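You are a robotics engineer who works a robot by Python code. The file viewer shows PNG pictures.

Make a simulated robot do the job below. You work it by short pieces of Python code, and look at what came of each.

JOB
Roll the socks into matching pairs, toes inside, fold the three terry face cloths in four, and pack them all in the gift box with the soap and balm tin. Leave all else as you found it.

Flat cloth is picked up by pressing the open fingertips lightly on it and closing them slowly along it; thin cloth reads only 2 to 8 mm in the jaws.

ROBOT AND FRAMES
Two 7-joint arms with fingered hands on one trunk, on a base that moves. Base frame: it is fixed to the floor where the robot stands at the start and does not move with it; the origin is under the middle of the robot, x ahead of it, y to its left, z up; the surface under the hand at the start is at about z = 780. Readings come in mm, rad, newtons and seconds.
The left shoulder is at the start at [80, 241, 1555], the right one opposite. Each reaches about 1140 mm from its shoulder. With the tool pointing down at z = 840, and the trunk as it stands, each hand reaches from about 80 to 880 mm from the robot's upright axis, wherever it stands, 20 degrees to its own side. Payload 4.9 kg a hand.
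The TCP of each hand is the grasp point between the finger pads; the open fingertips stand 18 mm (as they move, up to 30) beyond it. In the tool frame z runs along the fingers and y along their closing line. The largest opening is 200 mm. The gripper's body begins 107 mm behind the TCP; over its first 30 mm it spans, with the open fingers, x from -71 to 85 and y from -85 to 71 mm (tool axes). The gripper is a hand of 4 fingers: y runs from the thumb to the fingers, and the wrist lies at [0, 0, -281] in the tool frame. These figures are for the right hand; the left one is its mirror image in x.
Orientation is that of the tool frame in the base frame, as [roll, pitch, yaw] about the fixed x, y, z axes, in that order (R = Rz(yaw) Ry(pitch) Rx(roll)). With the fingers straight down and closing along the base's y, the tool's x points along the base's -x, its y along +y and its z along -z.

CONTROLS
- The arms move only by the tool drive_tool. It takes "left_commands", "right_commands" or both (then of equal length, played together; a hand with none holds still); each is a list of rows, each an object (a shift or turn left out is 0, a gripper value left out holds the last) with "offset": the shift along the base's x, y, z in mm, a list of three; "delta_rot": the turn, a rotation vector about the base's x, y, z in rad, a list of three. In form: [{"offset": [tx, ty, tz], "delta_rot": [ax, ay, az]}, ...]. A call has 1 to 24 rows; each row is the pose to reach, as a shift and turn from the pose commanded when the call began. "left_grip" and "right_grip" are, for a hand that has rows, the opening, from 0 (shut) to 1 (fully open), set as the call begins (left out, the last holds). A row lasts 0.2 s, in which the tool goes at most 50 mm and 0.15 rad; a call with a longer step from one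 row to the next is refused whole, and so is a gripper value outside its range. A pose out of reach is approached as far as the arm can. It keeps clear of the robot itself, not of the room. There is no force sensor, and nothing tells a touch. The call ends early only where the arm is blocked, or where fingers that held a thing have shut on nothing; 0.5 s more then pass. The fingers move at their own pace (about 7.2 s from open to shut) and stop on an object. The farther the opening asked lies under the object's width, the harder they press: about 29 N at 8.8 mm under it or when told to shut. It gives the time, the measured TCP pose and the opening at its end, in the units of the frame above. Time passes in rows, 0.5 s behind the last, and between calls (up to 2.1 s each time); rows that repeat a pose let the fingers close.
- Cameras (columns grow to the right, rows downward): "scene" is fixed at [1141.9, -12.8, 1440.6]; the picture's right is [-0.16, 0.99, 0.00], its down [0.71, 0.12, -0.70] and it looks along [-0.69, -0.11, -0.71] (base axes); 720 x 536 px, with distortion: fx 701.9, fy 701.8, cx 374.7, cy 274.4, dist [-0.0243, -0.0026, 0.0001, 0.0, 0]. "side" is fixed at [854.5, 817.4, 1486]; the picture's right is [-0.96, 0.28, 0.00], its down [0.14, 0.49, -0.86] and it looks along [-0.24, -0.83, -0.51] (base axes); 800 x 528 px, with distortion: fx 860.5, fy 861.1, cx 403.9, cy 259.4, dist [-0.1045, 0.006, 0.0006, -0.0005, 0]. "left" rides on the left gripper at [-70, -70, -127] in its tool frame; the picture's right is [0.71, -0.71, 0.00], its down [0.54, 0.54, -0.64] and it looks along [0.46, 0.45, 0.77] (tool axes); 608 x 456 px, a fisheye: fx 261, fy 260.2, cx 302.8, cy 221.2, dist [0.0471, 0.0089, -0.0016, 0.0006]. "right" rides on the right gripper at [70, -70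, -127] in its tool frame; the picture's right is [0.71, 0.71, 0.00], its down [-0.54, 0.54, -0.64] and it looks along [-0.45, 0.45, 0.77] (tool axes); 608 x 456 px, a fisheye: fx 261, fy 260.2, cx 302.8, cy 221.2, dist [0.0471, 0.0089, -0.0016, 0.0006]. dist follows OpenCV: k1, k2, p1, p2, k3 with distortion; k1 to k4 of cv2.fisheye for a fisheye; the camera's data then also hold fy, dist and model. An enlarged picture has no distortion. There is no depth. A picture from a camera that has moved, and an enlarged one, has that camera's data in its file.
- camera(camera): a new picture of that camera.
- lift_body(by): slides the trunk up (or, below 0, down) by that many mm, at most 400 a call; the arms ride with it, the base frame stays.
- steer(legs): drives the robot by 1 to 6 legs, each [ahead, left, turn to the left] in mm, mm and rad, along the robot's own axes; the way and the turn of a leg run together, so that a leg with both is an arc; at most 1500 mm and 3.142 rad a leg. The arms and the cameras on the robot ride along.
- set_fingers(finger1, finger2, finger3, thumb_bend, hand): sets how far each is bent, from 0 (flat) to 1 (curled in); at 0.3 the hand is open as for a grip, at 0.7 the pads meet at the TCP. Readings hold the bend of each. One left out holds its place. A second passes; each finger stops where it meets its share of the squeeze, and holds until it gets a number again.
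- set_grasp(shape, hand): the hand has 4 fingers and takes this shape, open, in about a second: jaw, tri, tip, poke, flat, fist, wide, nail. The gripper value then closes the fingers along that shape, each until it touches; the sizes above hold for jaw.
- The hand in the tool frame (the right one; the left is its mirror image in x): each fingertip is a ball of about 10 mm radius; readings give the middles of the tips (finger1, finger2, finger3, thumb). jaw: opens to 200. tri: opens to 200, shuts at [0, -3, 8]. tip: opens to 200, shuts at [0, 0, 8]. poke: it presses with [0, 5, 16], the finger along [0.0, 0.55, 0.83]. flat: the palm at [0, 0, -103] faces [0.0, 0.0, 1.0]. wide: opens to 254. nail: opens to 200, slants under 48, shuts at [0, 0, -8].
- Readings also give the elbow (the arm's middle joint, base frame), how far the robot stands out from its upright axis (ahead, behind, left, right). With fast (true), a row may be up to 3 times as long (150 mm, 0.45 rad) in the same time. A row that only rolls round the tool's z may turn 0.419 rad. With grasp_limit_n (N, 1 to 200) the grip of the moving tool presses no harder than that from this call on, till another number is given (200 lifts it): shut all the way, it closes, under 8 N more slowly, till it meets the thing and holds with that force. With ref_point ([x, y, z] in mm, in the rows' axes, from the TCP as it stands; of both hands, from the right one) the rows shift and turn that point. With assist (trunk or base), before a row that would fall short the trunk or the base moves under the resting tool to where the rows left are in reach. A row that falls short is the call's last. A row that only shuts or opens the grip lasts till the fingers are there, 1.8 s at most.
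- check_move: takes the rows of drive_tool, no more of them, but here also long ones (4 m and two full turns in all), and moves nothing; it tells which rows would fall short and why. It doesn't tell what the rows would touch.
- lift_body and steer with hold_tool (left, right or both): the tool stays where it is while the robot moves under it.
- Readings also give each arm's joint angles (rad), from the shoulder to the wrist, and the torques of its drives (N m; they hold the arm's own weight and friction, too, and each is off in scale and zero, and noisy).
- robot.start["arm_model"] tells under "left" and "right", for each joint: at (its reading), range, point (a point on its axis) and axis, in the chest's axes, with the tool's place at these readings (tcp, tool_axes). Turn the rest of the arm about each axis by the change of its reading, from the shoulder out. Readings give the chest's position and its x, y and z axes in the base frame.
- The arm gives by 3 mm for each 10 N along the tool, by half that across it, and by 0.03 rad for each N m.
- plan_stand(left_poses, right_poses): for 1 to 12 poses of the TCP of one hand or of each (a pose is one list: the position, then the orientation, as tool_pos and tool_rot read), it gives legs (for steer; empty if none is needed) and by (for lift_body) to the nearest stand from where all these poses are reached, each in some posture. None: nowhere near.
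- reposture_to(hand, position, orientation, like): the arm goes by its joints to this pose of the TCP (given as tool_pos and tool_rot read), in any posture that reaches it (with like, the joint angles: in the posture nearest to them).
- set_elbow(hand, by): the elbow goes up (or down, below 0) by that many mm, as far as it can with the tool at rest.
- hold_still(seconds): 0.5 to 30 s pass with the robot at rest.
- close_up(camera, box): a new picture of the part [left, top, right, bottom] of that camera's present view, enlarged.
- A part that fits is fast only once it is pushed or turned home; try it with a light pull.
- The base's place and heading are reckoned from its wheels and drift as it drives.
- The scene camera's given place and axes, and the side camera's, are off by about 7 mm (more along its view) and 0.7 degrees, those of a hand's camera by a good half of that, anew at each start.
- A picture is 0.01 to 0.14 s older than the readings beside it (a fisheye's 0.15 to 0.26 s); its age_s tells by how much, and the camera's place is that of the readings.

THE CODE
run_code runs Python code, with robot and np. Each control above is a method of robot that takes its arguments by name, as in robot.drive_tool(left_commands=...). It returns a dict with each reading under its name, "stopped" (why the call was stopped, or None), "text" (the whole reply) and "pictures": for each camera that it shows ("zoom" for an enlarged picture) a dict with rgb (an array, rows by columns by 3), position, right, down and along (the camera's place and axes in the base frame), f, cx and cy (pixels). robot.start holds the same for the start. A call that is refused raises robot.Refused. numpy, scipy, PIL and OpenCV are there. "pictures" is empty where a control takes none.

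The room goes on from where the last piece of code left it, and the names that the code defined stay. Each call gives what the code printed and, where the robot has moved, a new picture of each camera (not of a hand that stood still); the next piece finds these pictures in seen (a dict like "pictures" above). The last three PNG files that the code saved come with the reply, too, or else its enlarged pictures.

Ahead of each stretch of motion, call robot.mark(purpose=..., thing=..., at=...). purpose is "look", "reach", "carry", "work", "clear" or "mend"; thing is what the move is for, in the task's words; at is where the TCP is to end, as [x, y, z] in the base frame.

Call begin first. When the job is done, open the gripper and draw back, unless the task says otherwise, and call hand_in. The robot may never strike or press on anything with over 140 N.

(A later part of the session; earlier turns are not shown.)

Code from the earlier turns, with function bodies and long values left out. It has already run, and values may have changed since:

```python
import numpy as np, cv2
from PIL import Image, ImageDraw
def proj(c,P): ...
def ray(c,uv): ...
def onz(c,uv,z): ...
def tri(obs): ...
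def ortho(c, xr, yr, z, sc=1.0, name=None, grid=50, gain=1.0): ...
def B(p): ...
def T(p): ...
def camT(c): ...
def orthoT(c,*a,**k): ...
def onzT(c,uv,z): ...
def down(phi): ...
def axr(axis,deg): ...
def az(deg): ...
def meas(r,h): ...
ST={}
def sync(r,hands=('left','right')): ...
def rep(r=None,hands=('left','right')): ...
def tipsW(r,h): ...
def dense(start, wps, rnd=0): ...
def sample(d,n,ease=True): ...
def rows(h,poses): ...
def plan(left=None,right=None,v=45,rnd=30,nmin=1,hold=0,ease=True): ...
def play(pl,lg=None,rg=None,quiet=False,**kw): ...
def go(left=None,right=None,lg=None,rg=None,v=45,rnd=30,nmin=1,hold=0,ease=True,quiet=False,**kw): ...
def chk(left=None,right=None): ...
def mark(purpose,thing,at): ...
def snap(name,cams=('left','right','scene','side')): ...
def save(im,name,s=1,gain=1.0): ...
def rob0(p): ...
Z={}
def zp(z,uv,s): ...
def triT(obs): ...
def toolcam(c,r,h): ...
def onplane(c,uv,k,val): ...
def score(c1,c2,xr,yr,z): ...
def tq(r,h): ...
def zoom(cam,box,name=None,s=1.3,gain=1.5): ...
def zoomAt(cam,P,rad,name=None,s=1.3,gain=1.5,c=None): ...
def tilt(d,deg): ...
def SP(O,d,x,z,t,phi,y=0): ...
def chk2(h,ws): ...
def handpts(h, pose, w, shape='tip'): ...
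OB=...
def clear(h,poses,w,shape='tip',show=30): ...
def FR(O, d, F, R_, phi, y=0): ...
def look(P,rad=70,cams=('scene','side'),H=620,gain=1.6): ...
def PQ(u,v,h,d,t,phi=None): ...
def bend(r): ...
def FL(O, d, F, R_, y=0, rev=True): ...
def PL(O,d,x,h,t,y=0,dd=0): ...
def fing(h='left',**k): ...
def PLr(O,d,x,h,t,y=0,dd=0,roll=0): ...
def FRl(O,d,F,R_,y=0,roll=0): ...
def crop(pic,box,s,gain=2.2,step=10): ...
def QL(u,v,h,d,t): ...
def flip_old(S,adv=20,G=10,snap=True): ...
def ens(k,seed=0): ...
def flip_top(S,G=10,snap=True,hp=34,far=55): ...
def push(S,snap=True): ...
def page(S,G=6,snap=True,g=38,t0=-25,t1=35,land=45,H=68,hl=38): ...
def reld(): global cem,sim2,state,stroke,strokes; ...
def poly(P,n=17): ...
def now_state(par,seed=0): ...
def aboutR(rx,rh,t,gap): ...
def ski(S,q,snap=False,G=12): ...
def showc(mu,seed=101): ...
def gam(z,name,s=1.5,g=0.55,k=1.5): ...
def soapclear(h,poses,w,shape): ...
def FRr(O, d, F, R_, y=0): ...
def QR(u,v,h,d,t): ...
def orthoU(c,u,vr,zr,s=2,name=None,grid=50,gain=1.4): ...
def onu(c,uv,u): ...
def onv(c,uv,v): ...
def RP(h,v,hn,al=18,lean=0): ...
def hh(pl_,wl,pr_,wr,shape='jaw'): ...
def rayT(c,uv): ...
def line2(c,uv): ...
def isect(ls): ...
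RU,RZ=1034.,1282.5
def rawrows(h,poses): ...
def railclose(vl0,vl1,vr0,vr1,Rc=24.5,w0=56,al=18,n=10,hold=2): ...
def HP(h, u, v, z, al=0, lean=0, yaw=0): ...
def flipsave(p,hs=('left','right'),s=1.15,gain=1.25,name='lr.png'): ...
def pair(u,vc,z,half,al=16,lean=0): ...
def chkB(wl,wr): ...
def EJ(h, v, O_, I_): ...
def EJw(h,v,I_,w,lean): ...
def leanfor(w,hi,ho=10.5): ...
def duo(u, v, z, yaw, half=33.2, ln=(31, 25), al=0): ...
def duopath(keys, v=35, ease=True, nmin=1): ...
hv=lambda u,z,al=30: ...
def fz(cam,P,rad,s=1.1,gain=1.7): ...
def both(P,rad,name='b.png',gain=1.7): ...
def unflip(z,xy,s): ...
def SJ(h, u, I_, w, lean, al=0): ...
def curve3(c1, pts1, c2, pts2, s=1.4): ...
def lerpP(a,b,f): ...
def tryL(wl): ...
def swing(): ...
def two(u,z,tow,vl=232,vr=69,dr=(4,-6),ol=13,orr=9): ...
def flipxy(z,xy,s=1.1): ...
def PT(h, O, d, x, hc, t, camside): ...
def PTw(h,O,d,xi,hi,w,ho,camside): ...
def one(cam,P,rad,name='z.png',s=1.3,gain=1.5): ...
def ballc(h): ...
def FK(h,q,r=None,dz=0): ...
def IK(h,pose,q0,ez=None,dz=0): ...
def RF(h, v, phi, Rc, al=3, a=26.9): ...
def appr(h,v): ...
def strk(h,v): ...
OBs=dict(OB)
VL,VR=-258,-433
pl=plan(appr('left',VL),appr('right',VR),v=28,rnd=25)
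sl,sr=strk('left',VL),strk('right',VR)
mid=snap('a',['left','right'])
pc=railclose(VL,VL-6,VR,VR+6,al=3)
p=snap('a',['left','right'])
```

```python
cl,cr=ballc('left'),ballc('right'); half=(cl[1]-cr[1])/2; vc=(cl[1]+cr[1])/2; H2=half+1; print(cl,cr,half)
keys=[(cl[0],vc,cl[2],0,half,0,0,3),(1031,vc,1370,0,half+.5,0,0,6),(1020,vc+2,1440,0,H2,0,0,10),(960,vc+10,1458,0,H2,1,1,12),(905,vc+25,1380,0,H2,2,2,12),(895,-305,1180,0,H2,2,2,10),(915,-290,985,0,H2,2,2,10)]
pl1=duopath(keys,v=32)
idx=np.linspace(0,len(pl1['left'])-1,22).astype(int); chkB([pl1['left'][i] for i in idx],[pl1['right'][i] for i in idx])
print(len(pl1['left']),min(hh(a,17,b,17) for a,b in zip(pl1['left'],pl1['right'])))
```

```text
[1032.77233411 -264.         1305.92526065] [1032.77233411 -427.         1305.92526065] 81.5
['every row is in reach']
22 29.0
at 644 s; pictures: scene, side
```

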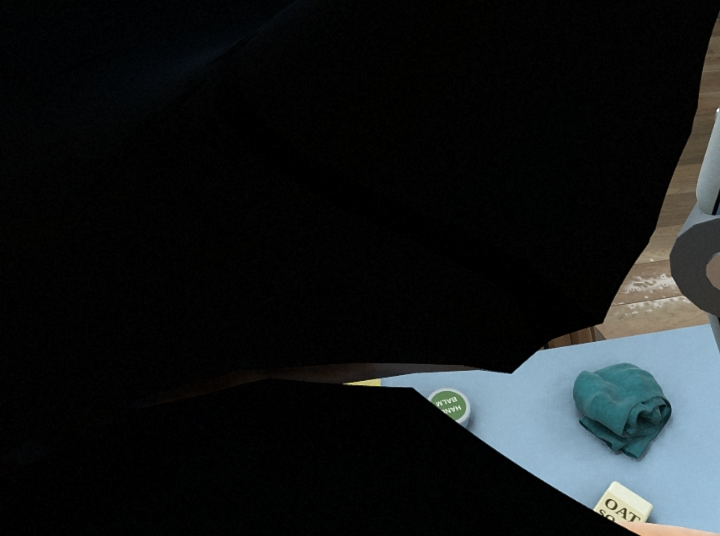

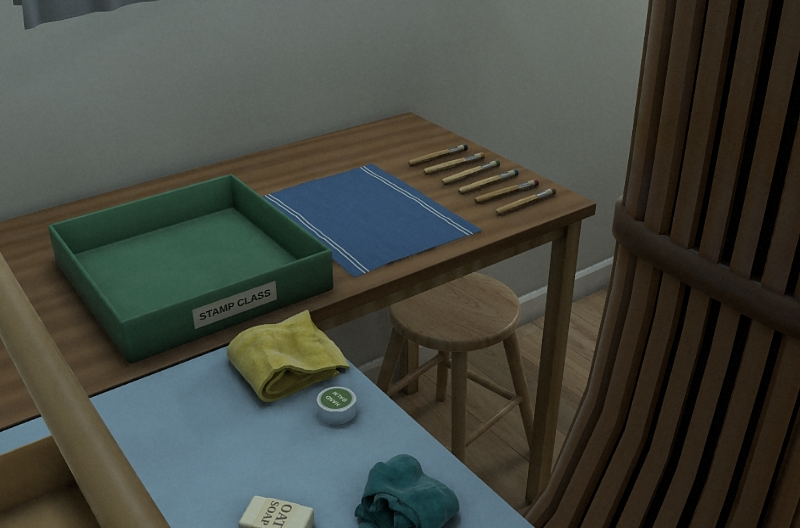

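```python
mark('carry','orange face cloth',duo(792,-290,803,0,H2,(2,2),24)[1][0])
play(pl1)
p=snap('a',['left','right']); flipsave(p)
look([915,-290,910],140,cams=('side',),H=800,gain=1.9)
```

```text
left pos [ 910.8 -206.4  993.6] err [-2.8  0.8  0.7] roterr 0.4 y [ 0.69 -0.7   0.15] z [ 0.18 -0.03 -0.98] w 12.7 jaw q [-0.04  1.38 -1.98  1.35  1.26 -1.08  0.76]
right pos [ 912.1 -371.7  993.7] err [-1.5  1.1  0.8] roterr 0.3 y [0.69 0.71 0.14] z [ 0.17  0.03 -0.99] w 17.8 jaw q [ 1.16  1.19 -1.9   1.79  1.02 -1.21 -0.02]
t 648.6 stopped None base [258. -14.] 0.002 chest z 1554.4
at 649 s; pictures: scene, right, left, side, lr.png, look.png
```

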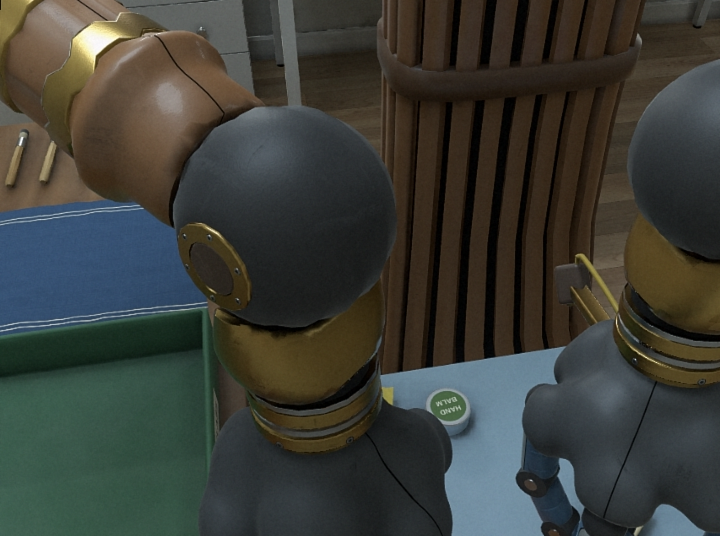

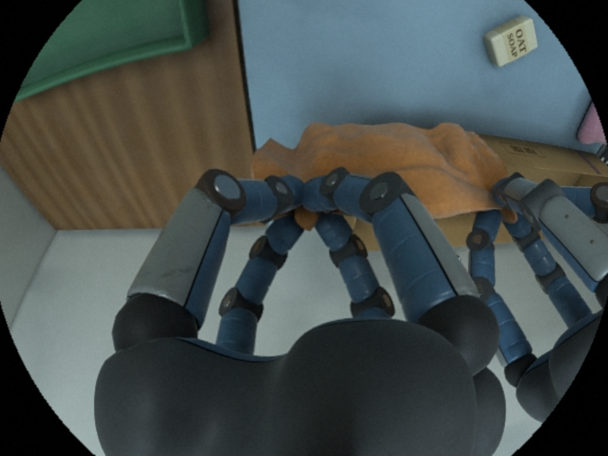

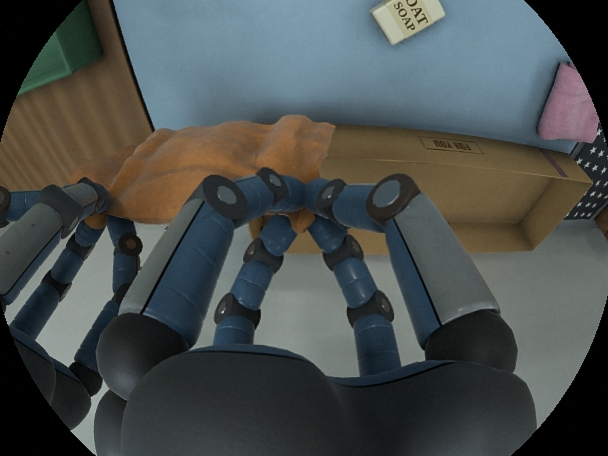

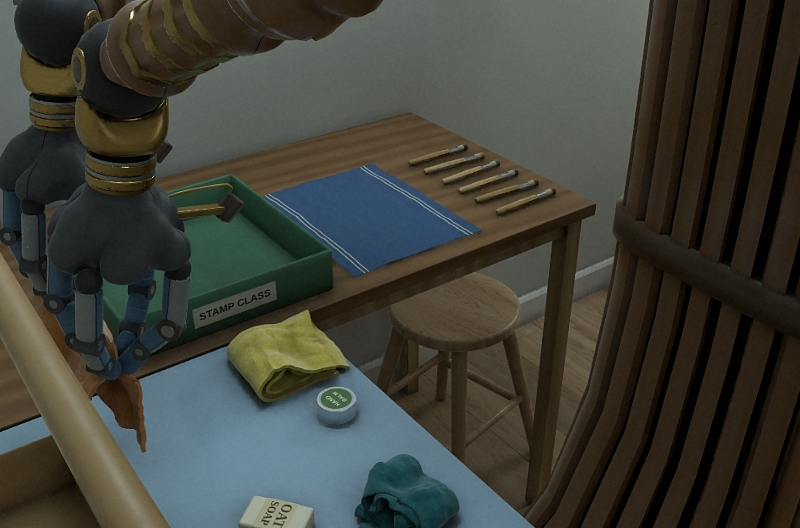

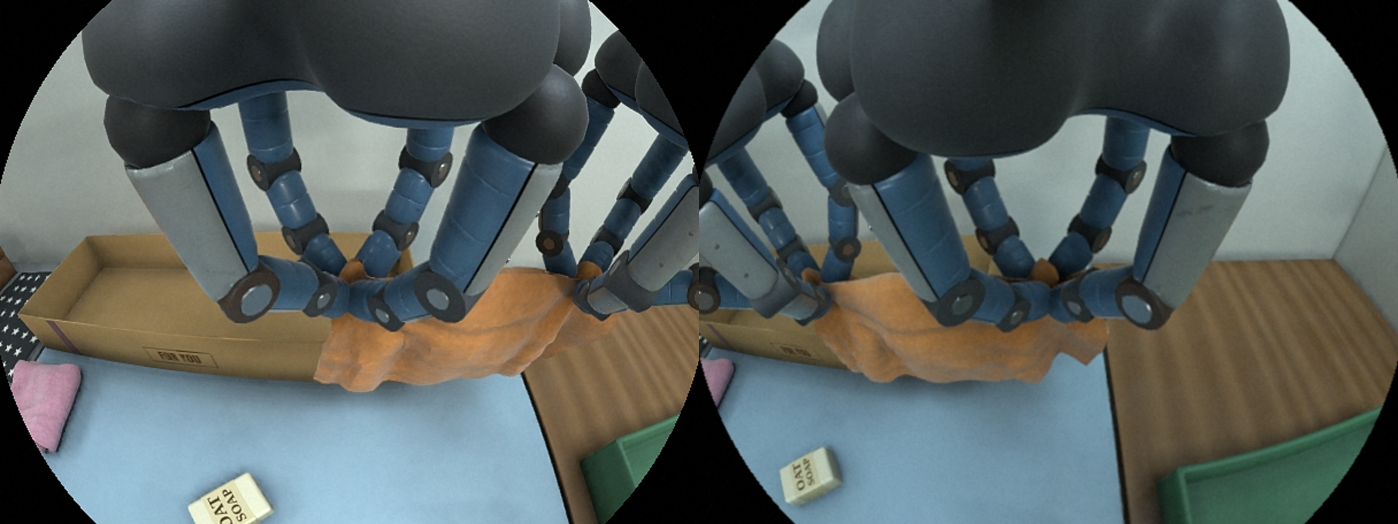

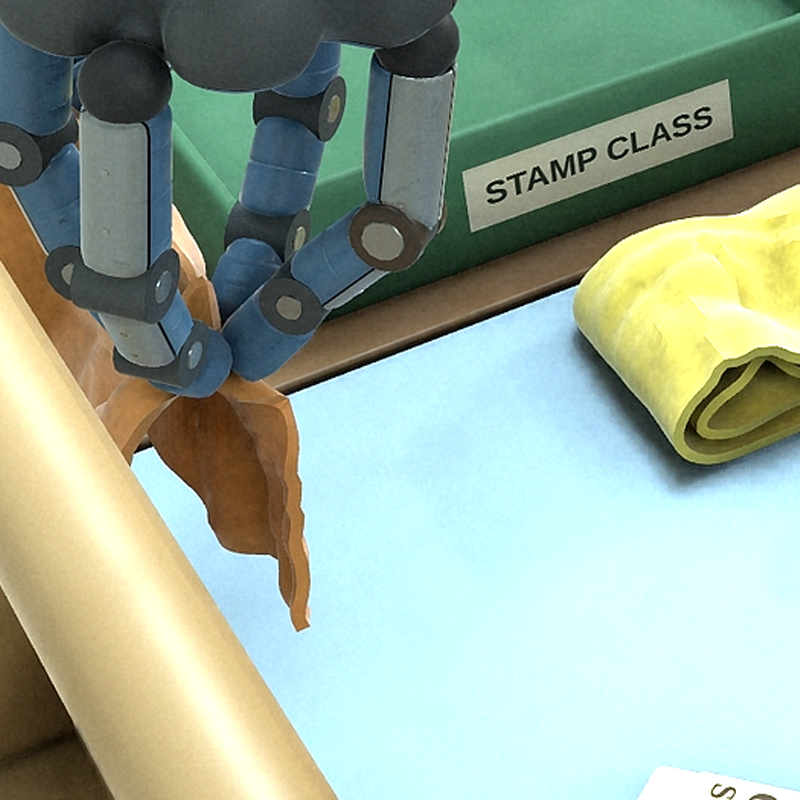

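```python
print(triT([(p['left'],(335,126)),(seen['side'],(143,452))]))
print(onu(p['right'],(270,139),925).round(0),onu(p['right'],(312,124),915).round(0))
keys2=[keys[-1],(930,-290,940,0,H2,2,2,14),(922,-290,906,0,H2,2,2,16),(892,-290,880,0,H2,2,2,19),(851,-290,846,0,H2,2,2,22),(817,-290,818,0,H2,2,2,24),(797,-290,804,0,H2,2,2,24)]
pl2=duopath(keys2,v=17)
for h in ('left','right'): clear(h,pl2[h],15,'jaw'); clear(h,[duo(799,-290,811,0,H2,(2,2),18)[h=='right']],50,'jaw')
print(soapclear('left',pl2['left'],15,'jaw'),soapclear('left',[duo(799,-290,811,0,H2,(2,2),18)[0]],50,'jaw'))
chkB(pl2['left'],pl2['right'])
```

```text
(array([ 915.8, -181.4,  886.3]), array([3.7, 3.7]))
[ 925. -399.  888.] [ 915. -359.  878.]
clear {'yellow': (24.0, 14, 2), 'table': (8.1, 14, 3)}
clear {'yellow': (22.1, 0, 2), 'table': (12.0, 0, 3)}
clear {'yellow': (-4.5, 14, 3), 'table': (8.1, 14, 3)}
clear {'yellow': (-1.0, 0, 3), 'table': (12.0, 0, 3)}
32.5 28.6
['every row is in reach']
at 649 s; pictures: scene, side
```

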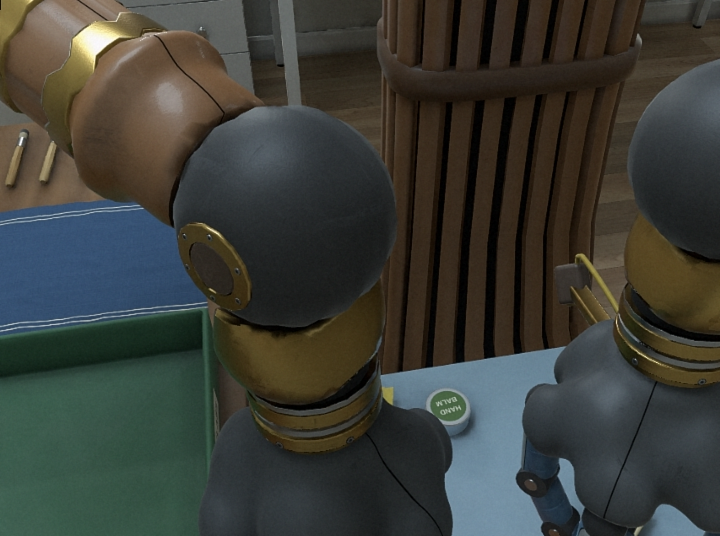

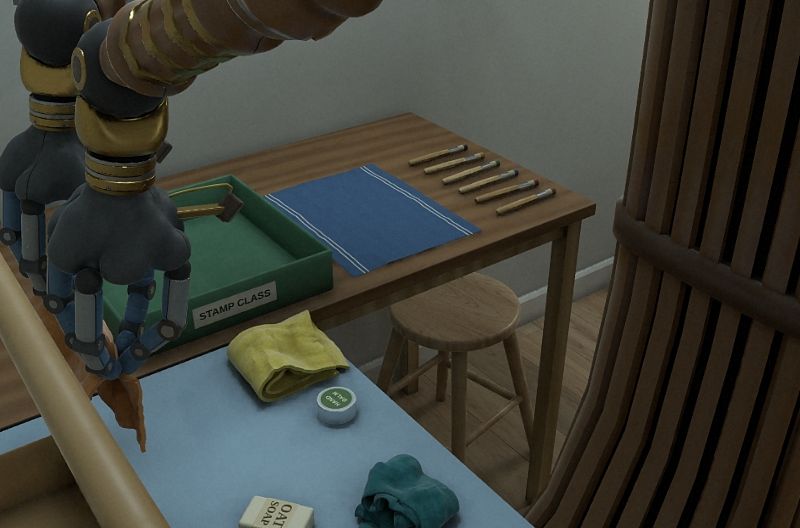

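```python
keys2=[keys[-1],(921,-290,935,0,H2,2,2,13),(916,-290,892,0,H2,2,2,15),(890,-290,868,0,H2,2,2,18),(856,-290,840,0,H2,2,2,21),(826,-290,816,0,H2,2,2,22),(807,-290,803,0,H2,2,2,22)]
pl2=duopath(keys2,v=17)
clear('right',pl2['right'],15,'jaw')
play(pl2)
p=snap('a',['left','right']); flipsave(p)
look([860,-290,800],140,cams=('side',),H=800,gain=1.9)
```

```text
clear {'yellow': (3.1, 14, 3), 'table': (7.5, 14, 3)}
left pos [ 802.4 -207.8  811.2] err [-1.6 -0.5  0.8] roterr 0.3 y [ 0.65 -0.71  0.29] z [ 0.37 -0.04 -0.93] w 13.2 jaw q [-0.17  1.11 -2.18  1.32  0.72 -1.    1.24]
right pos [ 802.5 -373.   810.5] err [-1.5 -0.2  0.1] roterr 0.5 y [0.65 0.71 0.28] z [ 0.37  0.03 -0.93] w 17.8 jaw q [ 1.48  0.93 -2.28  1.76  0.44 -0.87  0.07]
t 653.4 stopped None base [258. -14.] 0.002 chest z 1554.8
at 653 s; pictures: scene, right, left, side, lr.png, look.png
```

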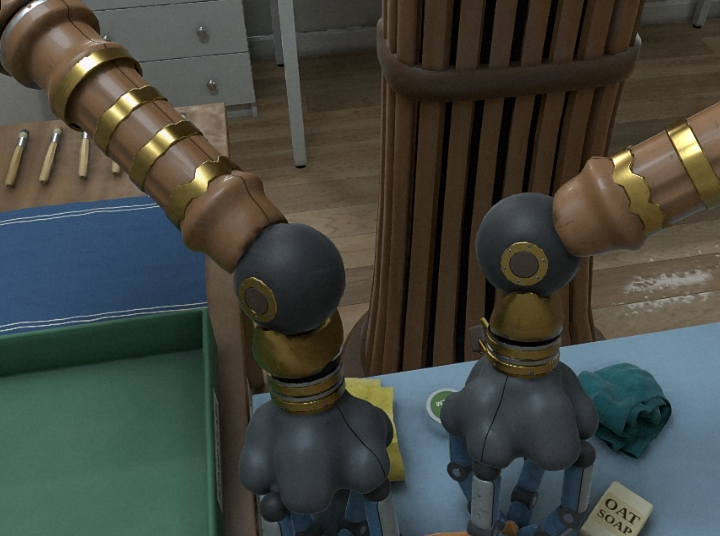

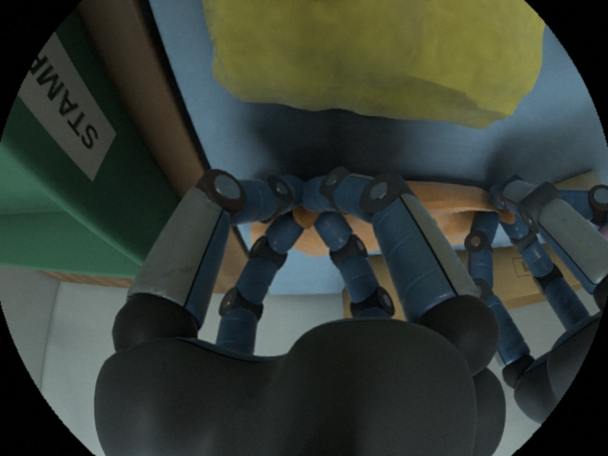

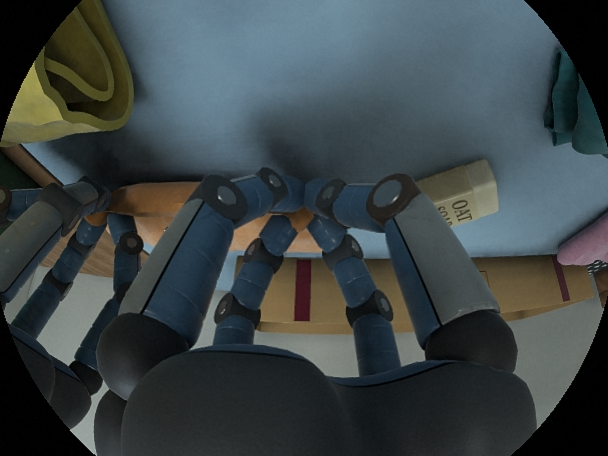

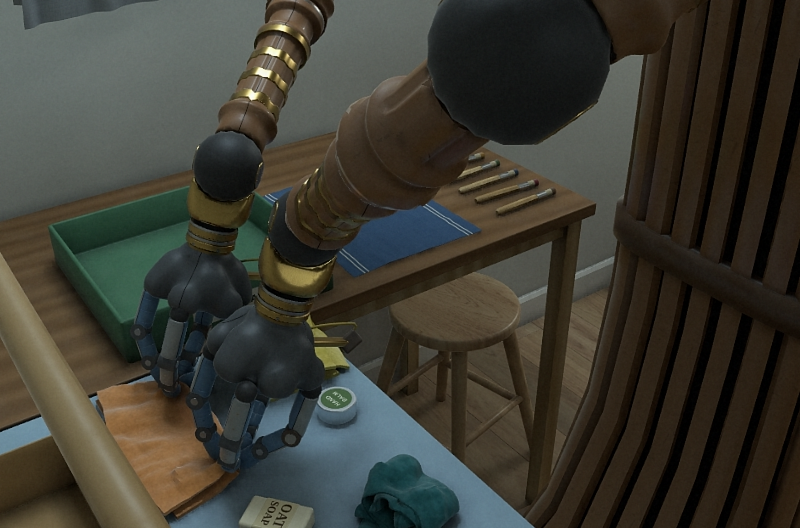

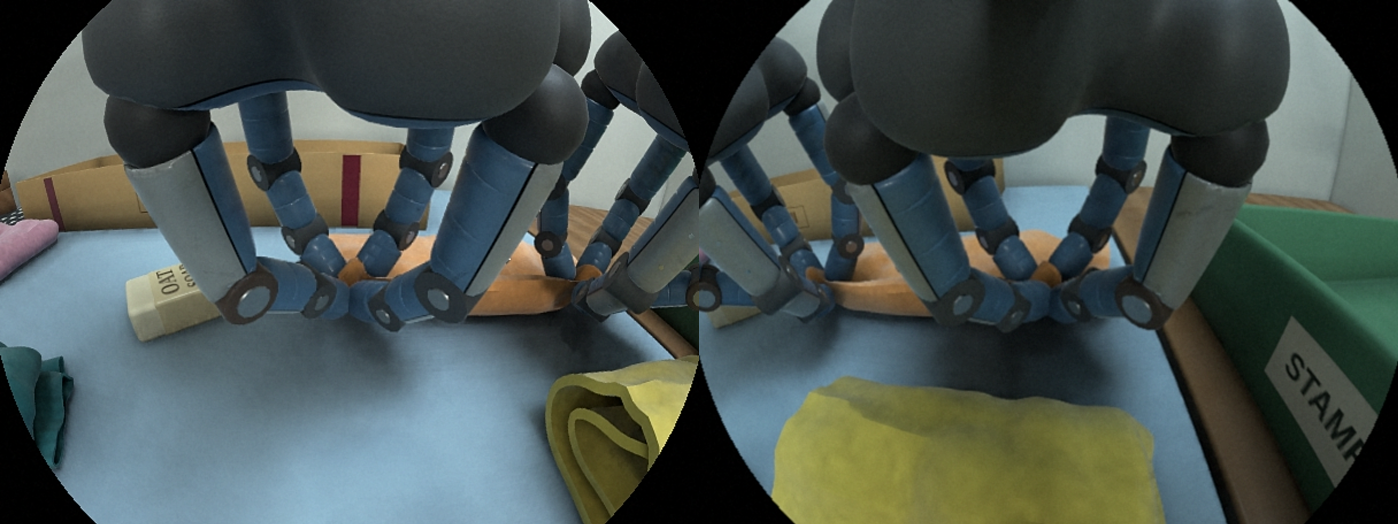

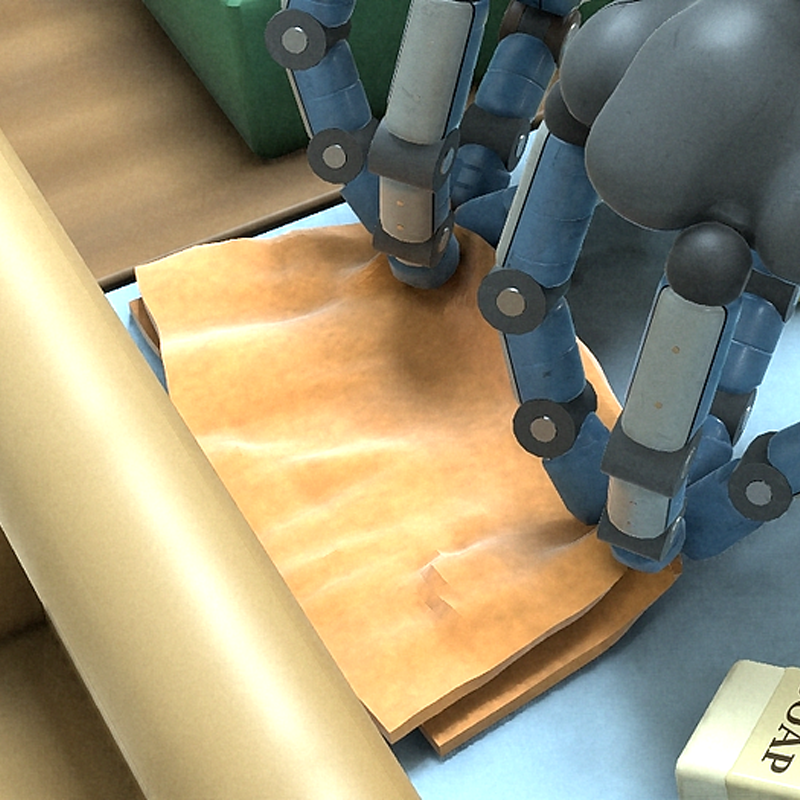

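```python
ks=[(807,803,22),(807,804,21),(808,805,20),(808,806,19),(808,808,18),(808,810,17),(809,814,16),(810,824,15),(812,842,13)]
PP=[duo(u,-290,z,0,H2+0.5*i,(2,2),al) for i,(u,z,al) in enumerate(ks)]
print(min(hh(a,min(54,15+5.6*(i+1)),b,min(54,15+5.6*(i+1))) for i,(a,b) in enumerate(PP)))
lw=[HP('left',815,-170,920,10,3,0),HP('left',800,40,1000,6,3,0),HP('left',790,200,1010,4,0,0)]
rw=[HP('right',830,-378,870,6,0,0),HP('right',845,-380,880,0,0,0)]
mark('clear','orange face cloth',lw[-1][0])
play({'left':[a for a,b in PP],'right':[b for a,b in PP]},lg=0.27,rg=0.27,quiet=True)
pl=plan(lw,rw,v=45); print(min(hh(a,56,b,56) for a,b in zip(pl['left'],pl['right'])))
play(pl)
p=snap('a',['right','left','side'])
a=orthoT(p['right'],(750,950),(-450,-150),792,3,None,25,1.6); b=orthoT(p['side'],(750,950),(-450,-150),792,3,None,25,1.9)
Image.fromarray(np.concatenate([a,b],0)).save('o.png')
look([850,-300,790],140,cams=('side',),H=800,gain=1.9)
```

```text
40.3
57.2
left pos [ 787.3  200.3 1018.1] err [-2.1  0.3  0.1] roterr 0.2 y [ 0.71 -0.71  0.05] z [ 0.07 -0.   -1.  ] w 53.9 jaw q [ 0.78  1.64 -2.29  2.12  1.12 -0.92  0.7 ]
right pos [ 843.7 -379.9  889.1] err [-1.3  0.1  1.1] roterr 0.2 y [ 0.71  0.71 -0.  ] z [ 0. -0. -1.] w 55.0 jaw q [ 1.16  1.1  -2.02  1.66  1.01 -1.22 -0.07]
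t 659.7 stopped None base [258. -14.] 0.002 chest z 1553.8
at 660 s; pictures: scene, right, left, side, o.png, look.png
```

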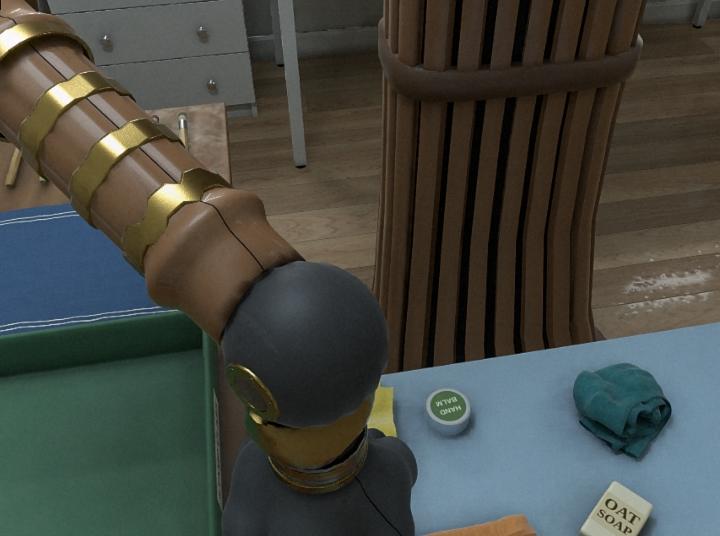

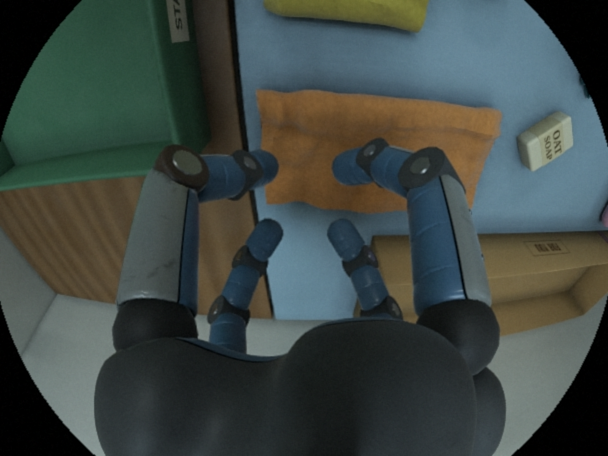

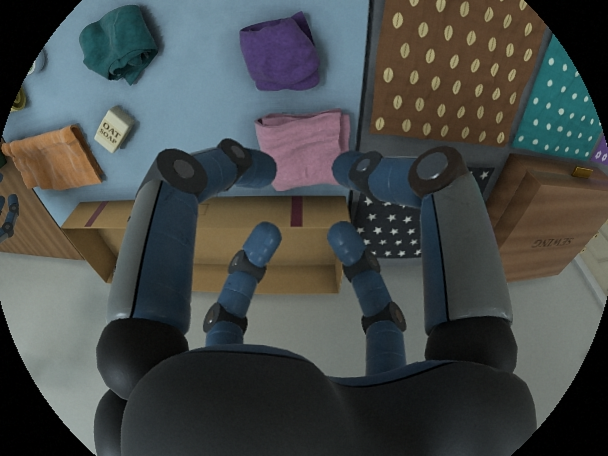

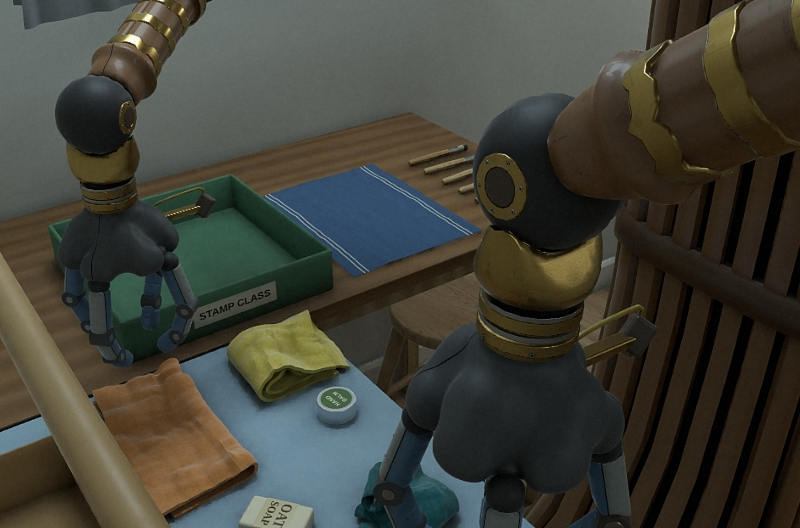

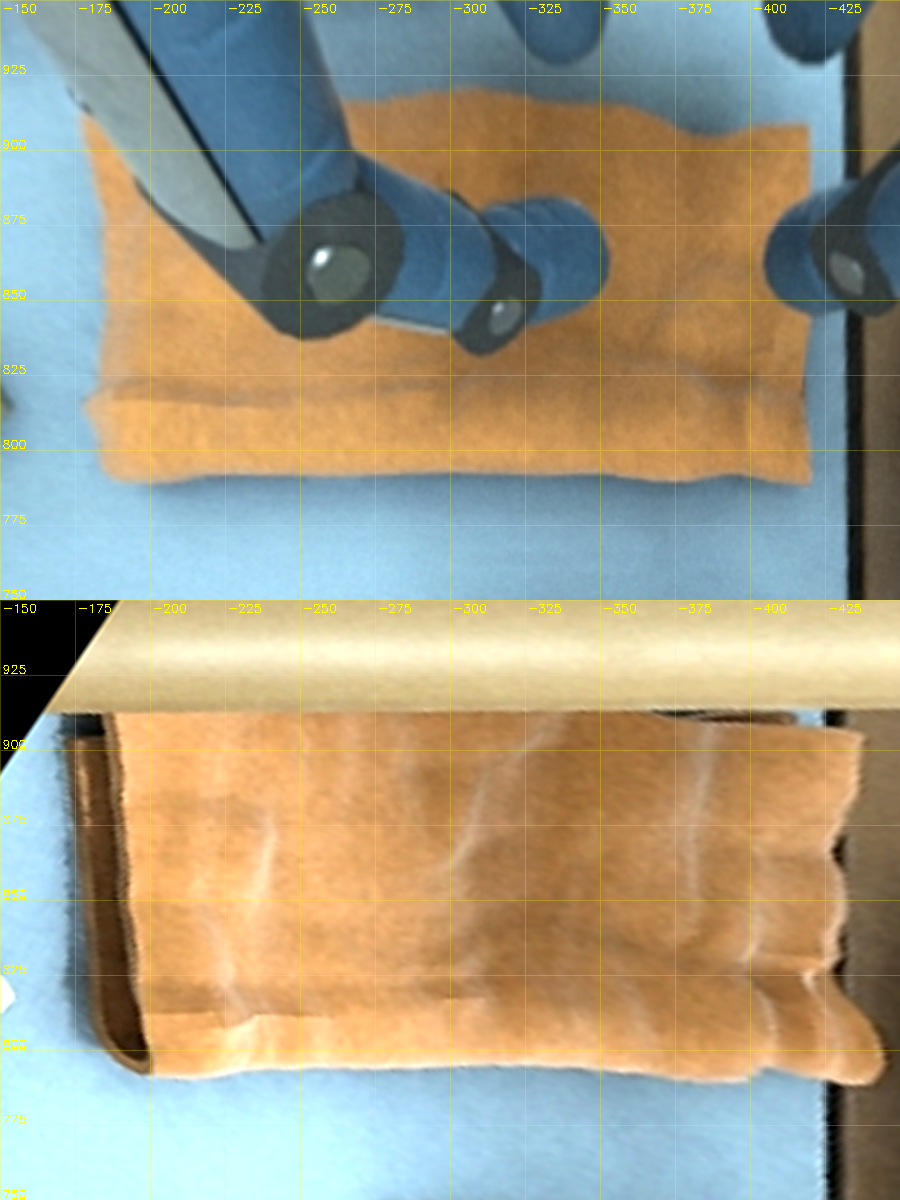

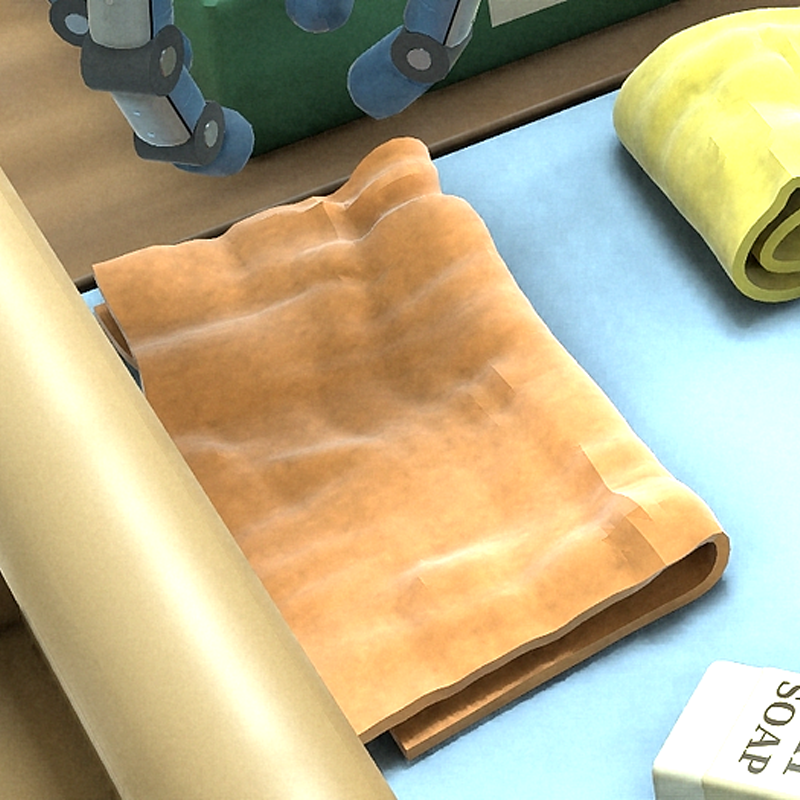

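```python
O=(851,-420); d=90; cs=90
r0=PTw('right',O,d,60,21,54,21,cs)
WS=[50,45,40,34,28,23,17,12,10,10,10,10]
Rc=[PTw('right',O,d,60,18,w,18,cs) for w in WS]
a1=[PT('right',O,d,55,38,0,cs),PT('right',O,d,68,58,8,cs)]
arc=[PT('right',O,d,x,hc,t,cs) for x,hc,t in [(98,76,24),(138,76,40),(166,63,49),(180,54,53)]]
ld=[PT('right',O,d,x,hc,t,cs) for x,hc,t in [(185,50,53),(189,47,52),(192,45,51)]]
rl=[PT('right',O,d,x,hc,t,cs) for x,hc,t in [(193,45,51),(195,45,50),(199,46,49),(205,48,47),(213,52,45),(222,59,42),(231,69,38),(237,84,32),(239,102,26)]]
clear('right',[r0],54,'jaw'); clear('right',a1+arc+ld,13,'jaw'); clear('right',rl,44,'jaw'); print(soapclear('right',arc+ld,13,'jaw'),soapclear('right',rl,44,'jaw'))
chk2('right',[r0,Rc[-1]]+a1+arc+ld+rl)
print(min(hh(ST['left'],54,b,44) for b in arc+ld+rl))
q=np.array(ST['r']['right_joint angles'])
for ps in [r0,a1[1],arc[1],arc[3],ld[-1],rl[4],rl[-1]]:
    for k in range(2): q,e,el=IK('right',ps,q)
    print(q.round(2),e,el,FK('right',q)[2][5].round(0))
print(FK('left',ST['r']['left_joint angles'])[2].round(0))
```

```text
clear {'green': (22.8, 0, 3), 'table': (10.5, 0, 0)}
clear {'table': (25.4, 8, 0)}
clear {'table': (16.9, 0, 0)}
10.5 7.0
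right ['every row is in reach']
83.5
[ 1.1   1.   -2.04  1.43  1.   -1.1  -0.17] 0.0 [ 539. -566. 1296.] [ 851. -386. 1090.]
[ 1.01  1.03 -2.04  1.56  0.88 -1.27  0.05] 0.0 [ 569. -554. 1308.] [ 851. -312. 1124.]
[ 0.51  0.99 -2.04  1.37  0.75 -1.72  0.41] 0.0 [ 674. -403. 1293.] [ 851.  -96. 1077.]
[ 0.19  0.91 -1.99  1.03  0.76 -1.8   0.43] 0.0 [ 683. -286. 1267.] [ 851.   -9. 1008.]
[ 0.18  0.9  -1.97  1.02  0.76 -1.77  0.43] 0.0 [ 681. -281. 1264.] [ 851.   -4. 1007.]
[ 0.24  0.92 -1.95  1.13  0.77 -1.75  0.44] 0.0 [ 685. -301. 1271.] [ 851.   -3. 1036.]
[ 0.5   0.98 -1.9   1.49  0.81 -1.67  0.42] 0.0 [ 676. -398. 1294.] [ 851.  -54. 1141.]
[[ 338.  224. 1664.]
 [ 338.  225. 1554.]
 [ 433.  318. 1563.]
 [ 679.  516. 1558.]
 [ 731.  425. 1468.]
 [ 762.  202. 1300.]
 [ 767.  202. 1230.]]
at 660 s; pictures: scene, side
```

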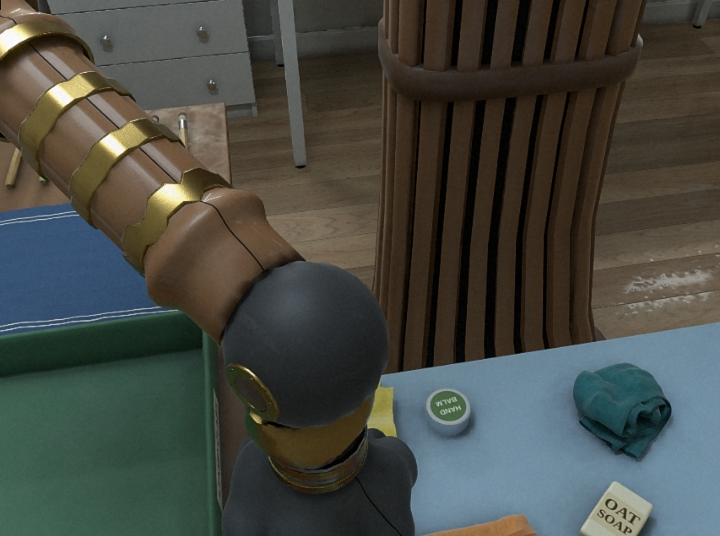

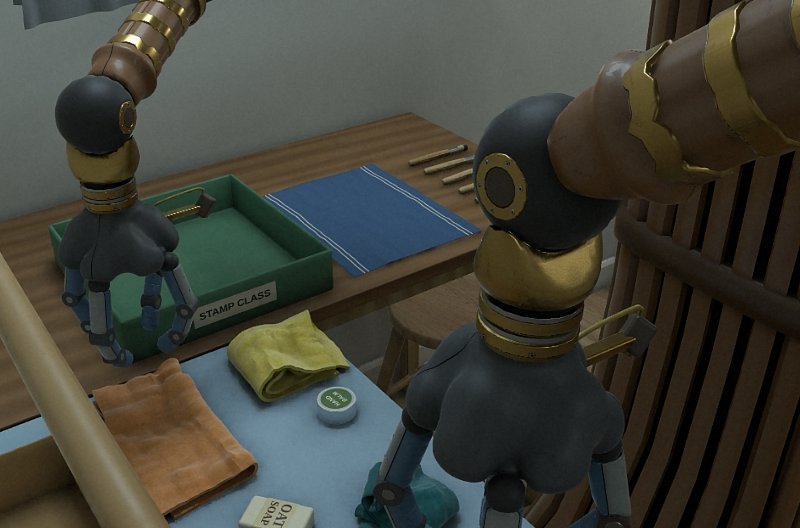

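```python
mark('reach','orange face cloth',r0[0])
go(None,[(r0[0]+[0,0,25],r0[1]),r0],v=22,rnd=10,quiet=True)
mark('work','orange face cloth',ld[-1][0])
play({'right':Rc},rg=0,grasp_limit_n=10)
go(None,a1,v=12,rnd=12)
p=snap('a',['right','left']); flipsave(p,s=1.3,gain=1.4)
look([851,-370,815],100,cams=('side',),H=700,gain=1.9)
```

```text
right pos [ 849.5 -369.7  808.3] err [-1.5  0.9  2.3] roterr 0.3 y [ 0.71  0.71 -0.01] z [-0.   -0.01 -1.  ] w 7.8 jaw q [ 1.08  1.   -2.05  1.46  0.98 -1.11 -0.12]
t 663.7 stopped None base [258. -14.] 0.002 chest z 1554.1
right pos [ 850.1 -350.2  847. ] err [-0.9  0.7  1.1] roterr 0.2 y [ 0.71  0.7  -0.1 ] z [ 0.   -0.14 -0.99] w 7.8 jaw q [ 1.02  1.04 -2.05  1.58  0.88 -1.27  0.07]
t 665.6 stopped None base [258. -14.] 0.002 chest z 1554.1
at 666 s; pictures: scene, right, side, lr.png, look.png
```

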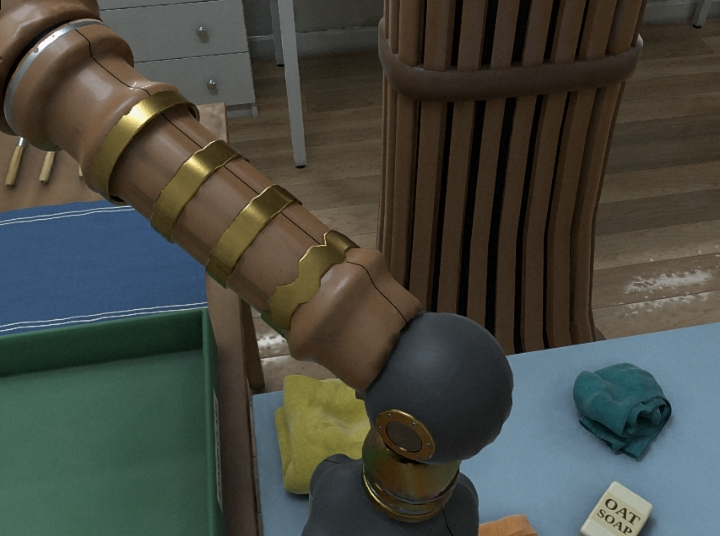

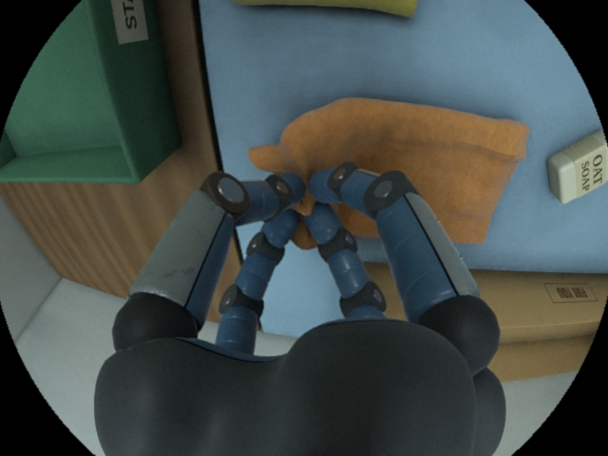

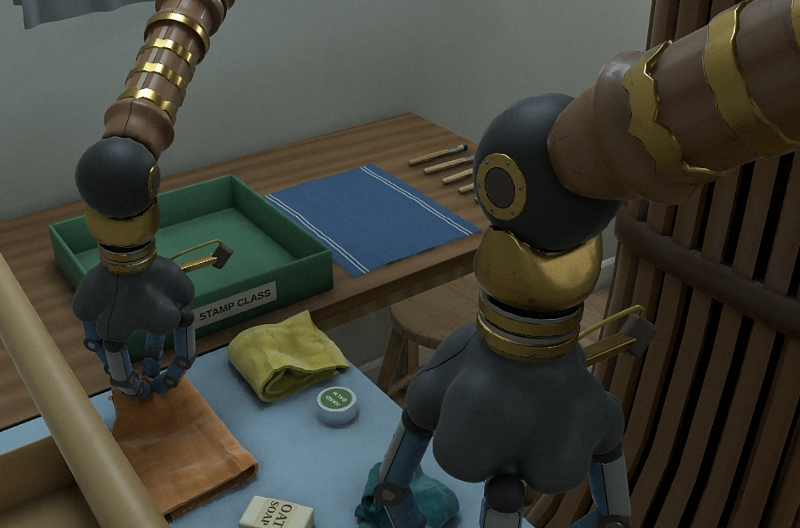

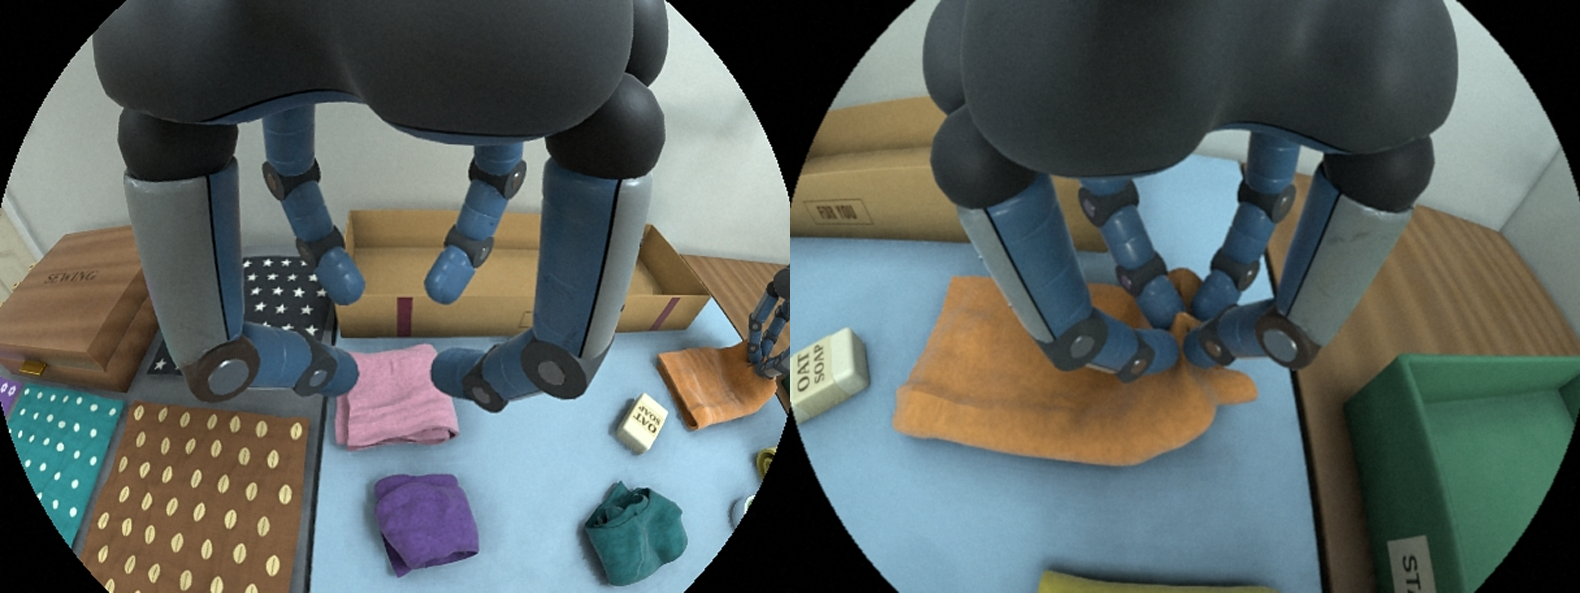

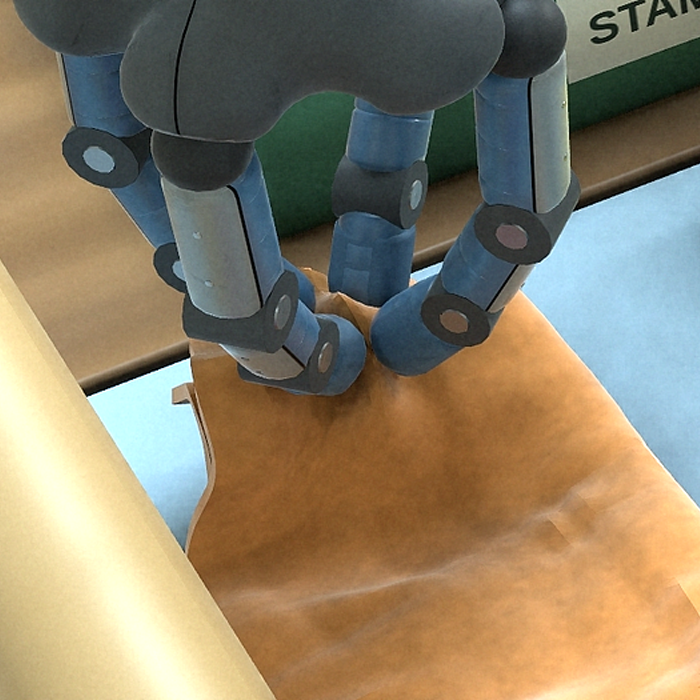

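```python
z=one('right',[870,-390,800],75,'z1.png',gain=1.8)
for P_ in ([908,-420,784],[850,-419,784],[795,-420,784]):
    uv=proj(z,B(P_)); H_,W_=z['rgb'].shape[:2]; print(P_,((W_-1-uv[0])*1.3).round(0),((H_-1-uv[1])*1.3).round(0))
k,o=Z['side_k']; uv=proj(Z['side'],B([910,-414,788])); print(uv[0]*k-o,uv[1]*k)
```

```text
[908, -420, 784] 448.0 288.0
[850, -419, 784] 485.0 501.0
[795, -420, 784] 544.0 784.0
112.42536863587213 420.4798130484693
at 666 s; pictures: z1.png
```

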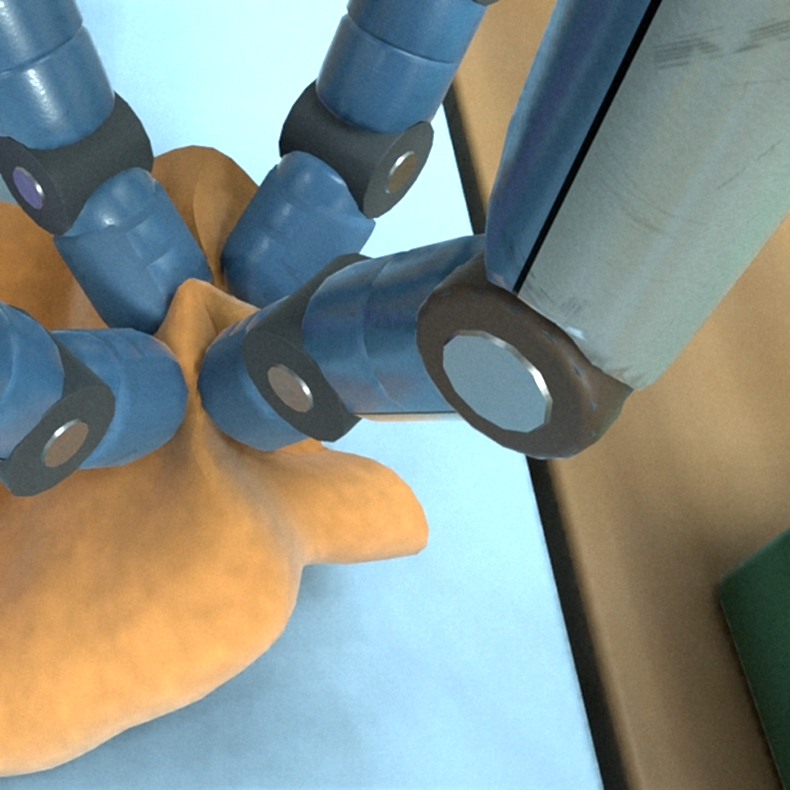

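```python
go(None,arc,v=18,rnd=15)
p=snap('a',['right','left']); flipsave(p,s=1.3,gain=1.4)
look([851,-250,805],100,H=700,gain=1.9)
```

```text
right pos [ 849.5 -232.7  839.2] err [-1.5  0.9  0.4] roterr 0.3 y [ 0.7   0.43 -0.57] z [ 0.  -0.8 -0.6] w 8.1 jaw q [ 0.21  0.91 -2.    1.06  0.75 -1.82  0.44]
t 669.9 stopped None base [258. -14.] 0.002 chest z 1554.6
at 670 s; pictures: scene, right, side, lr.png, look.png
```

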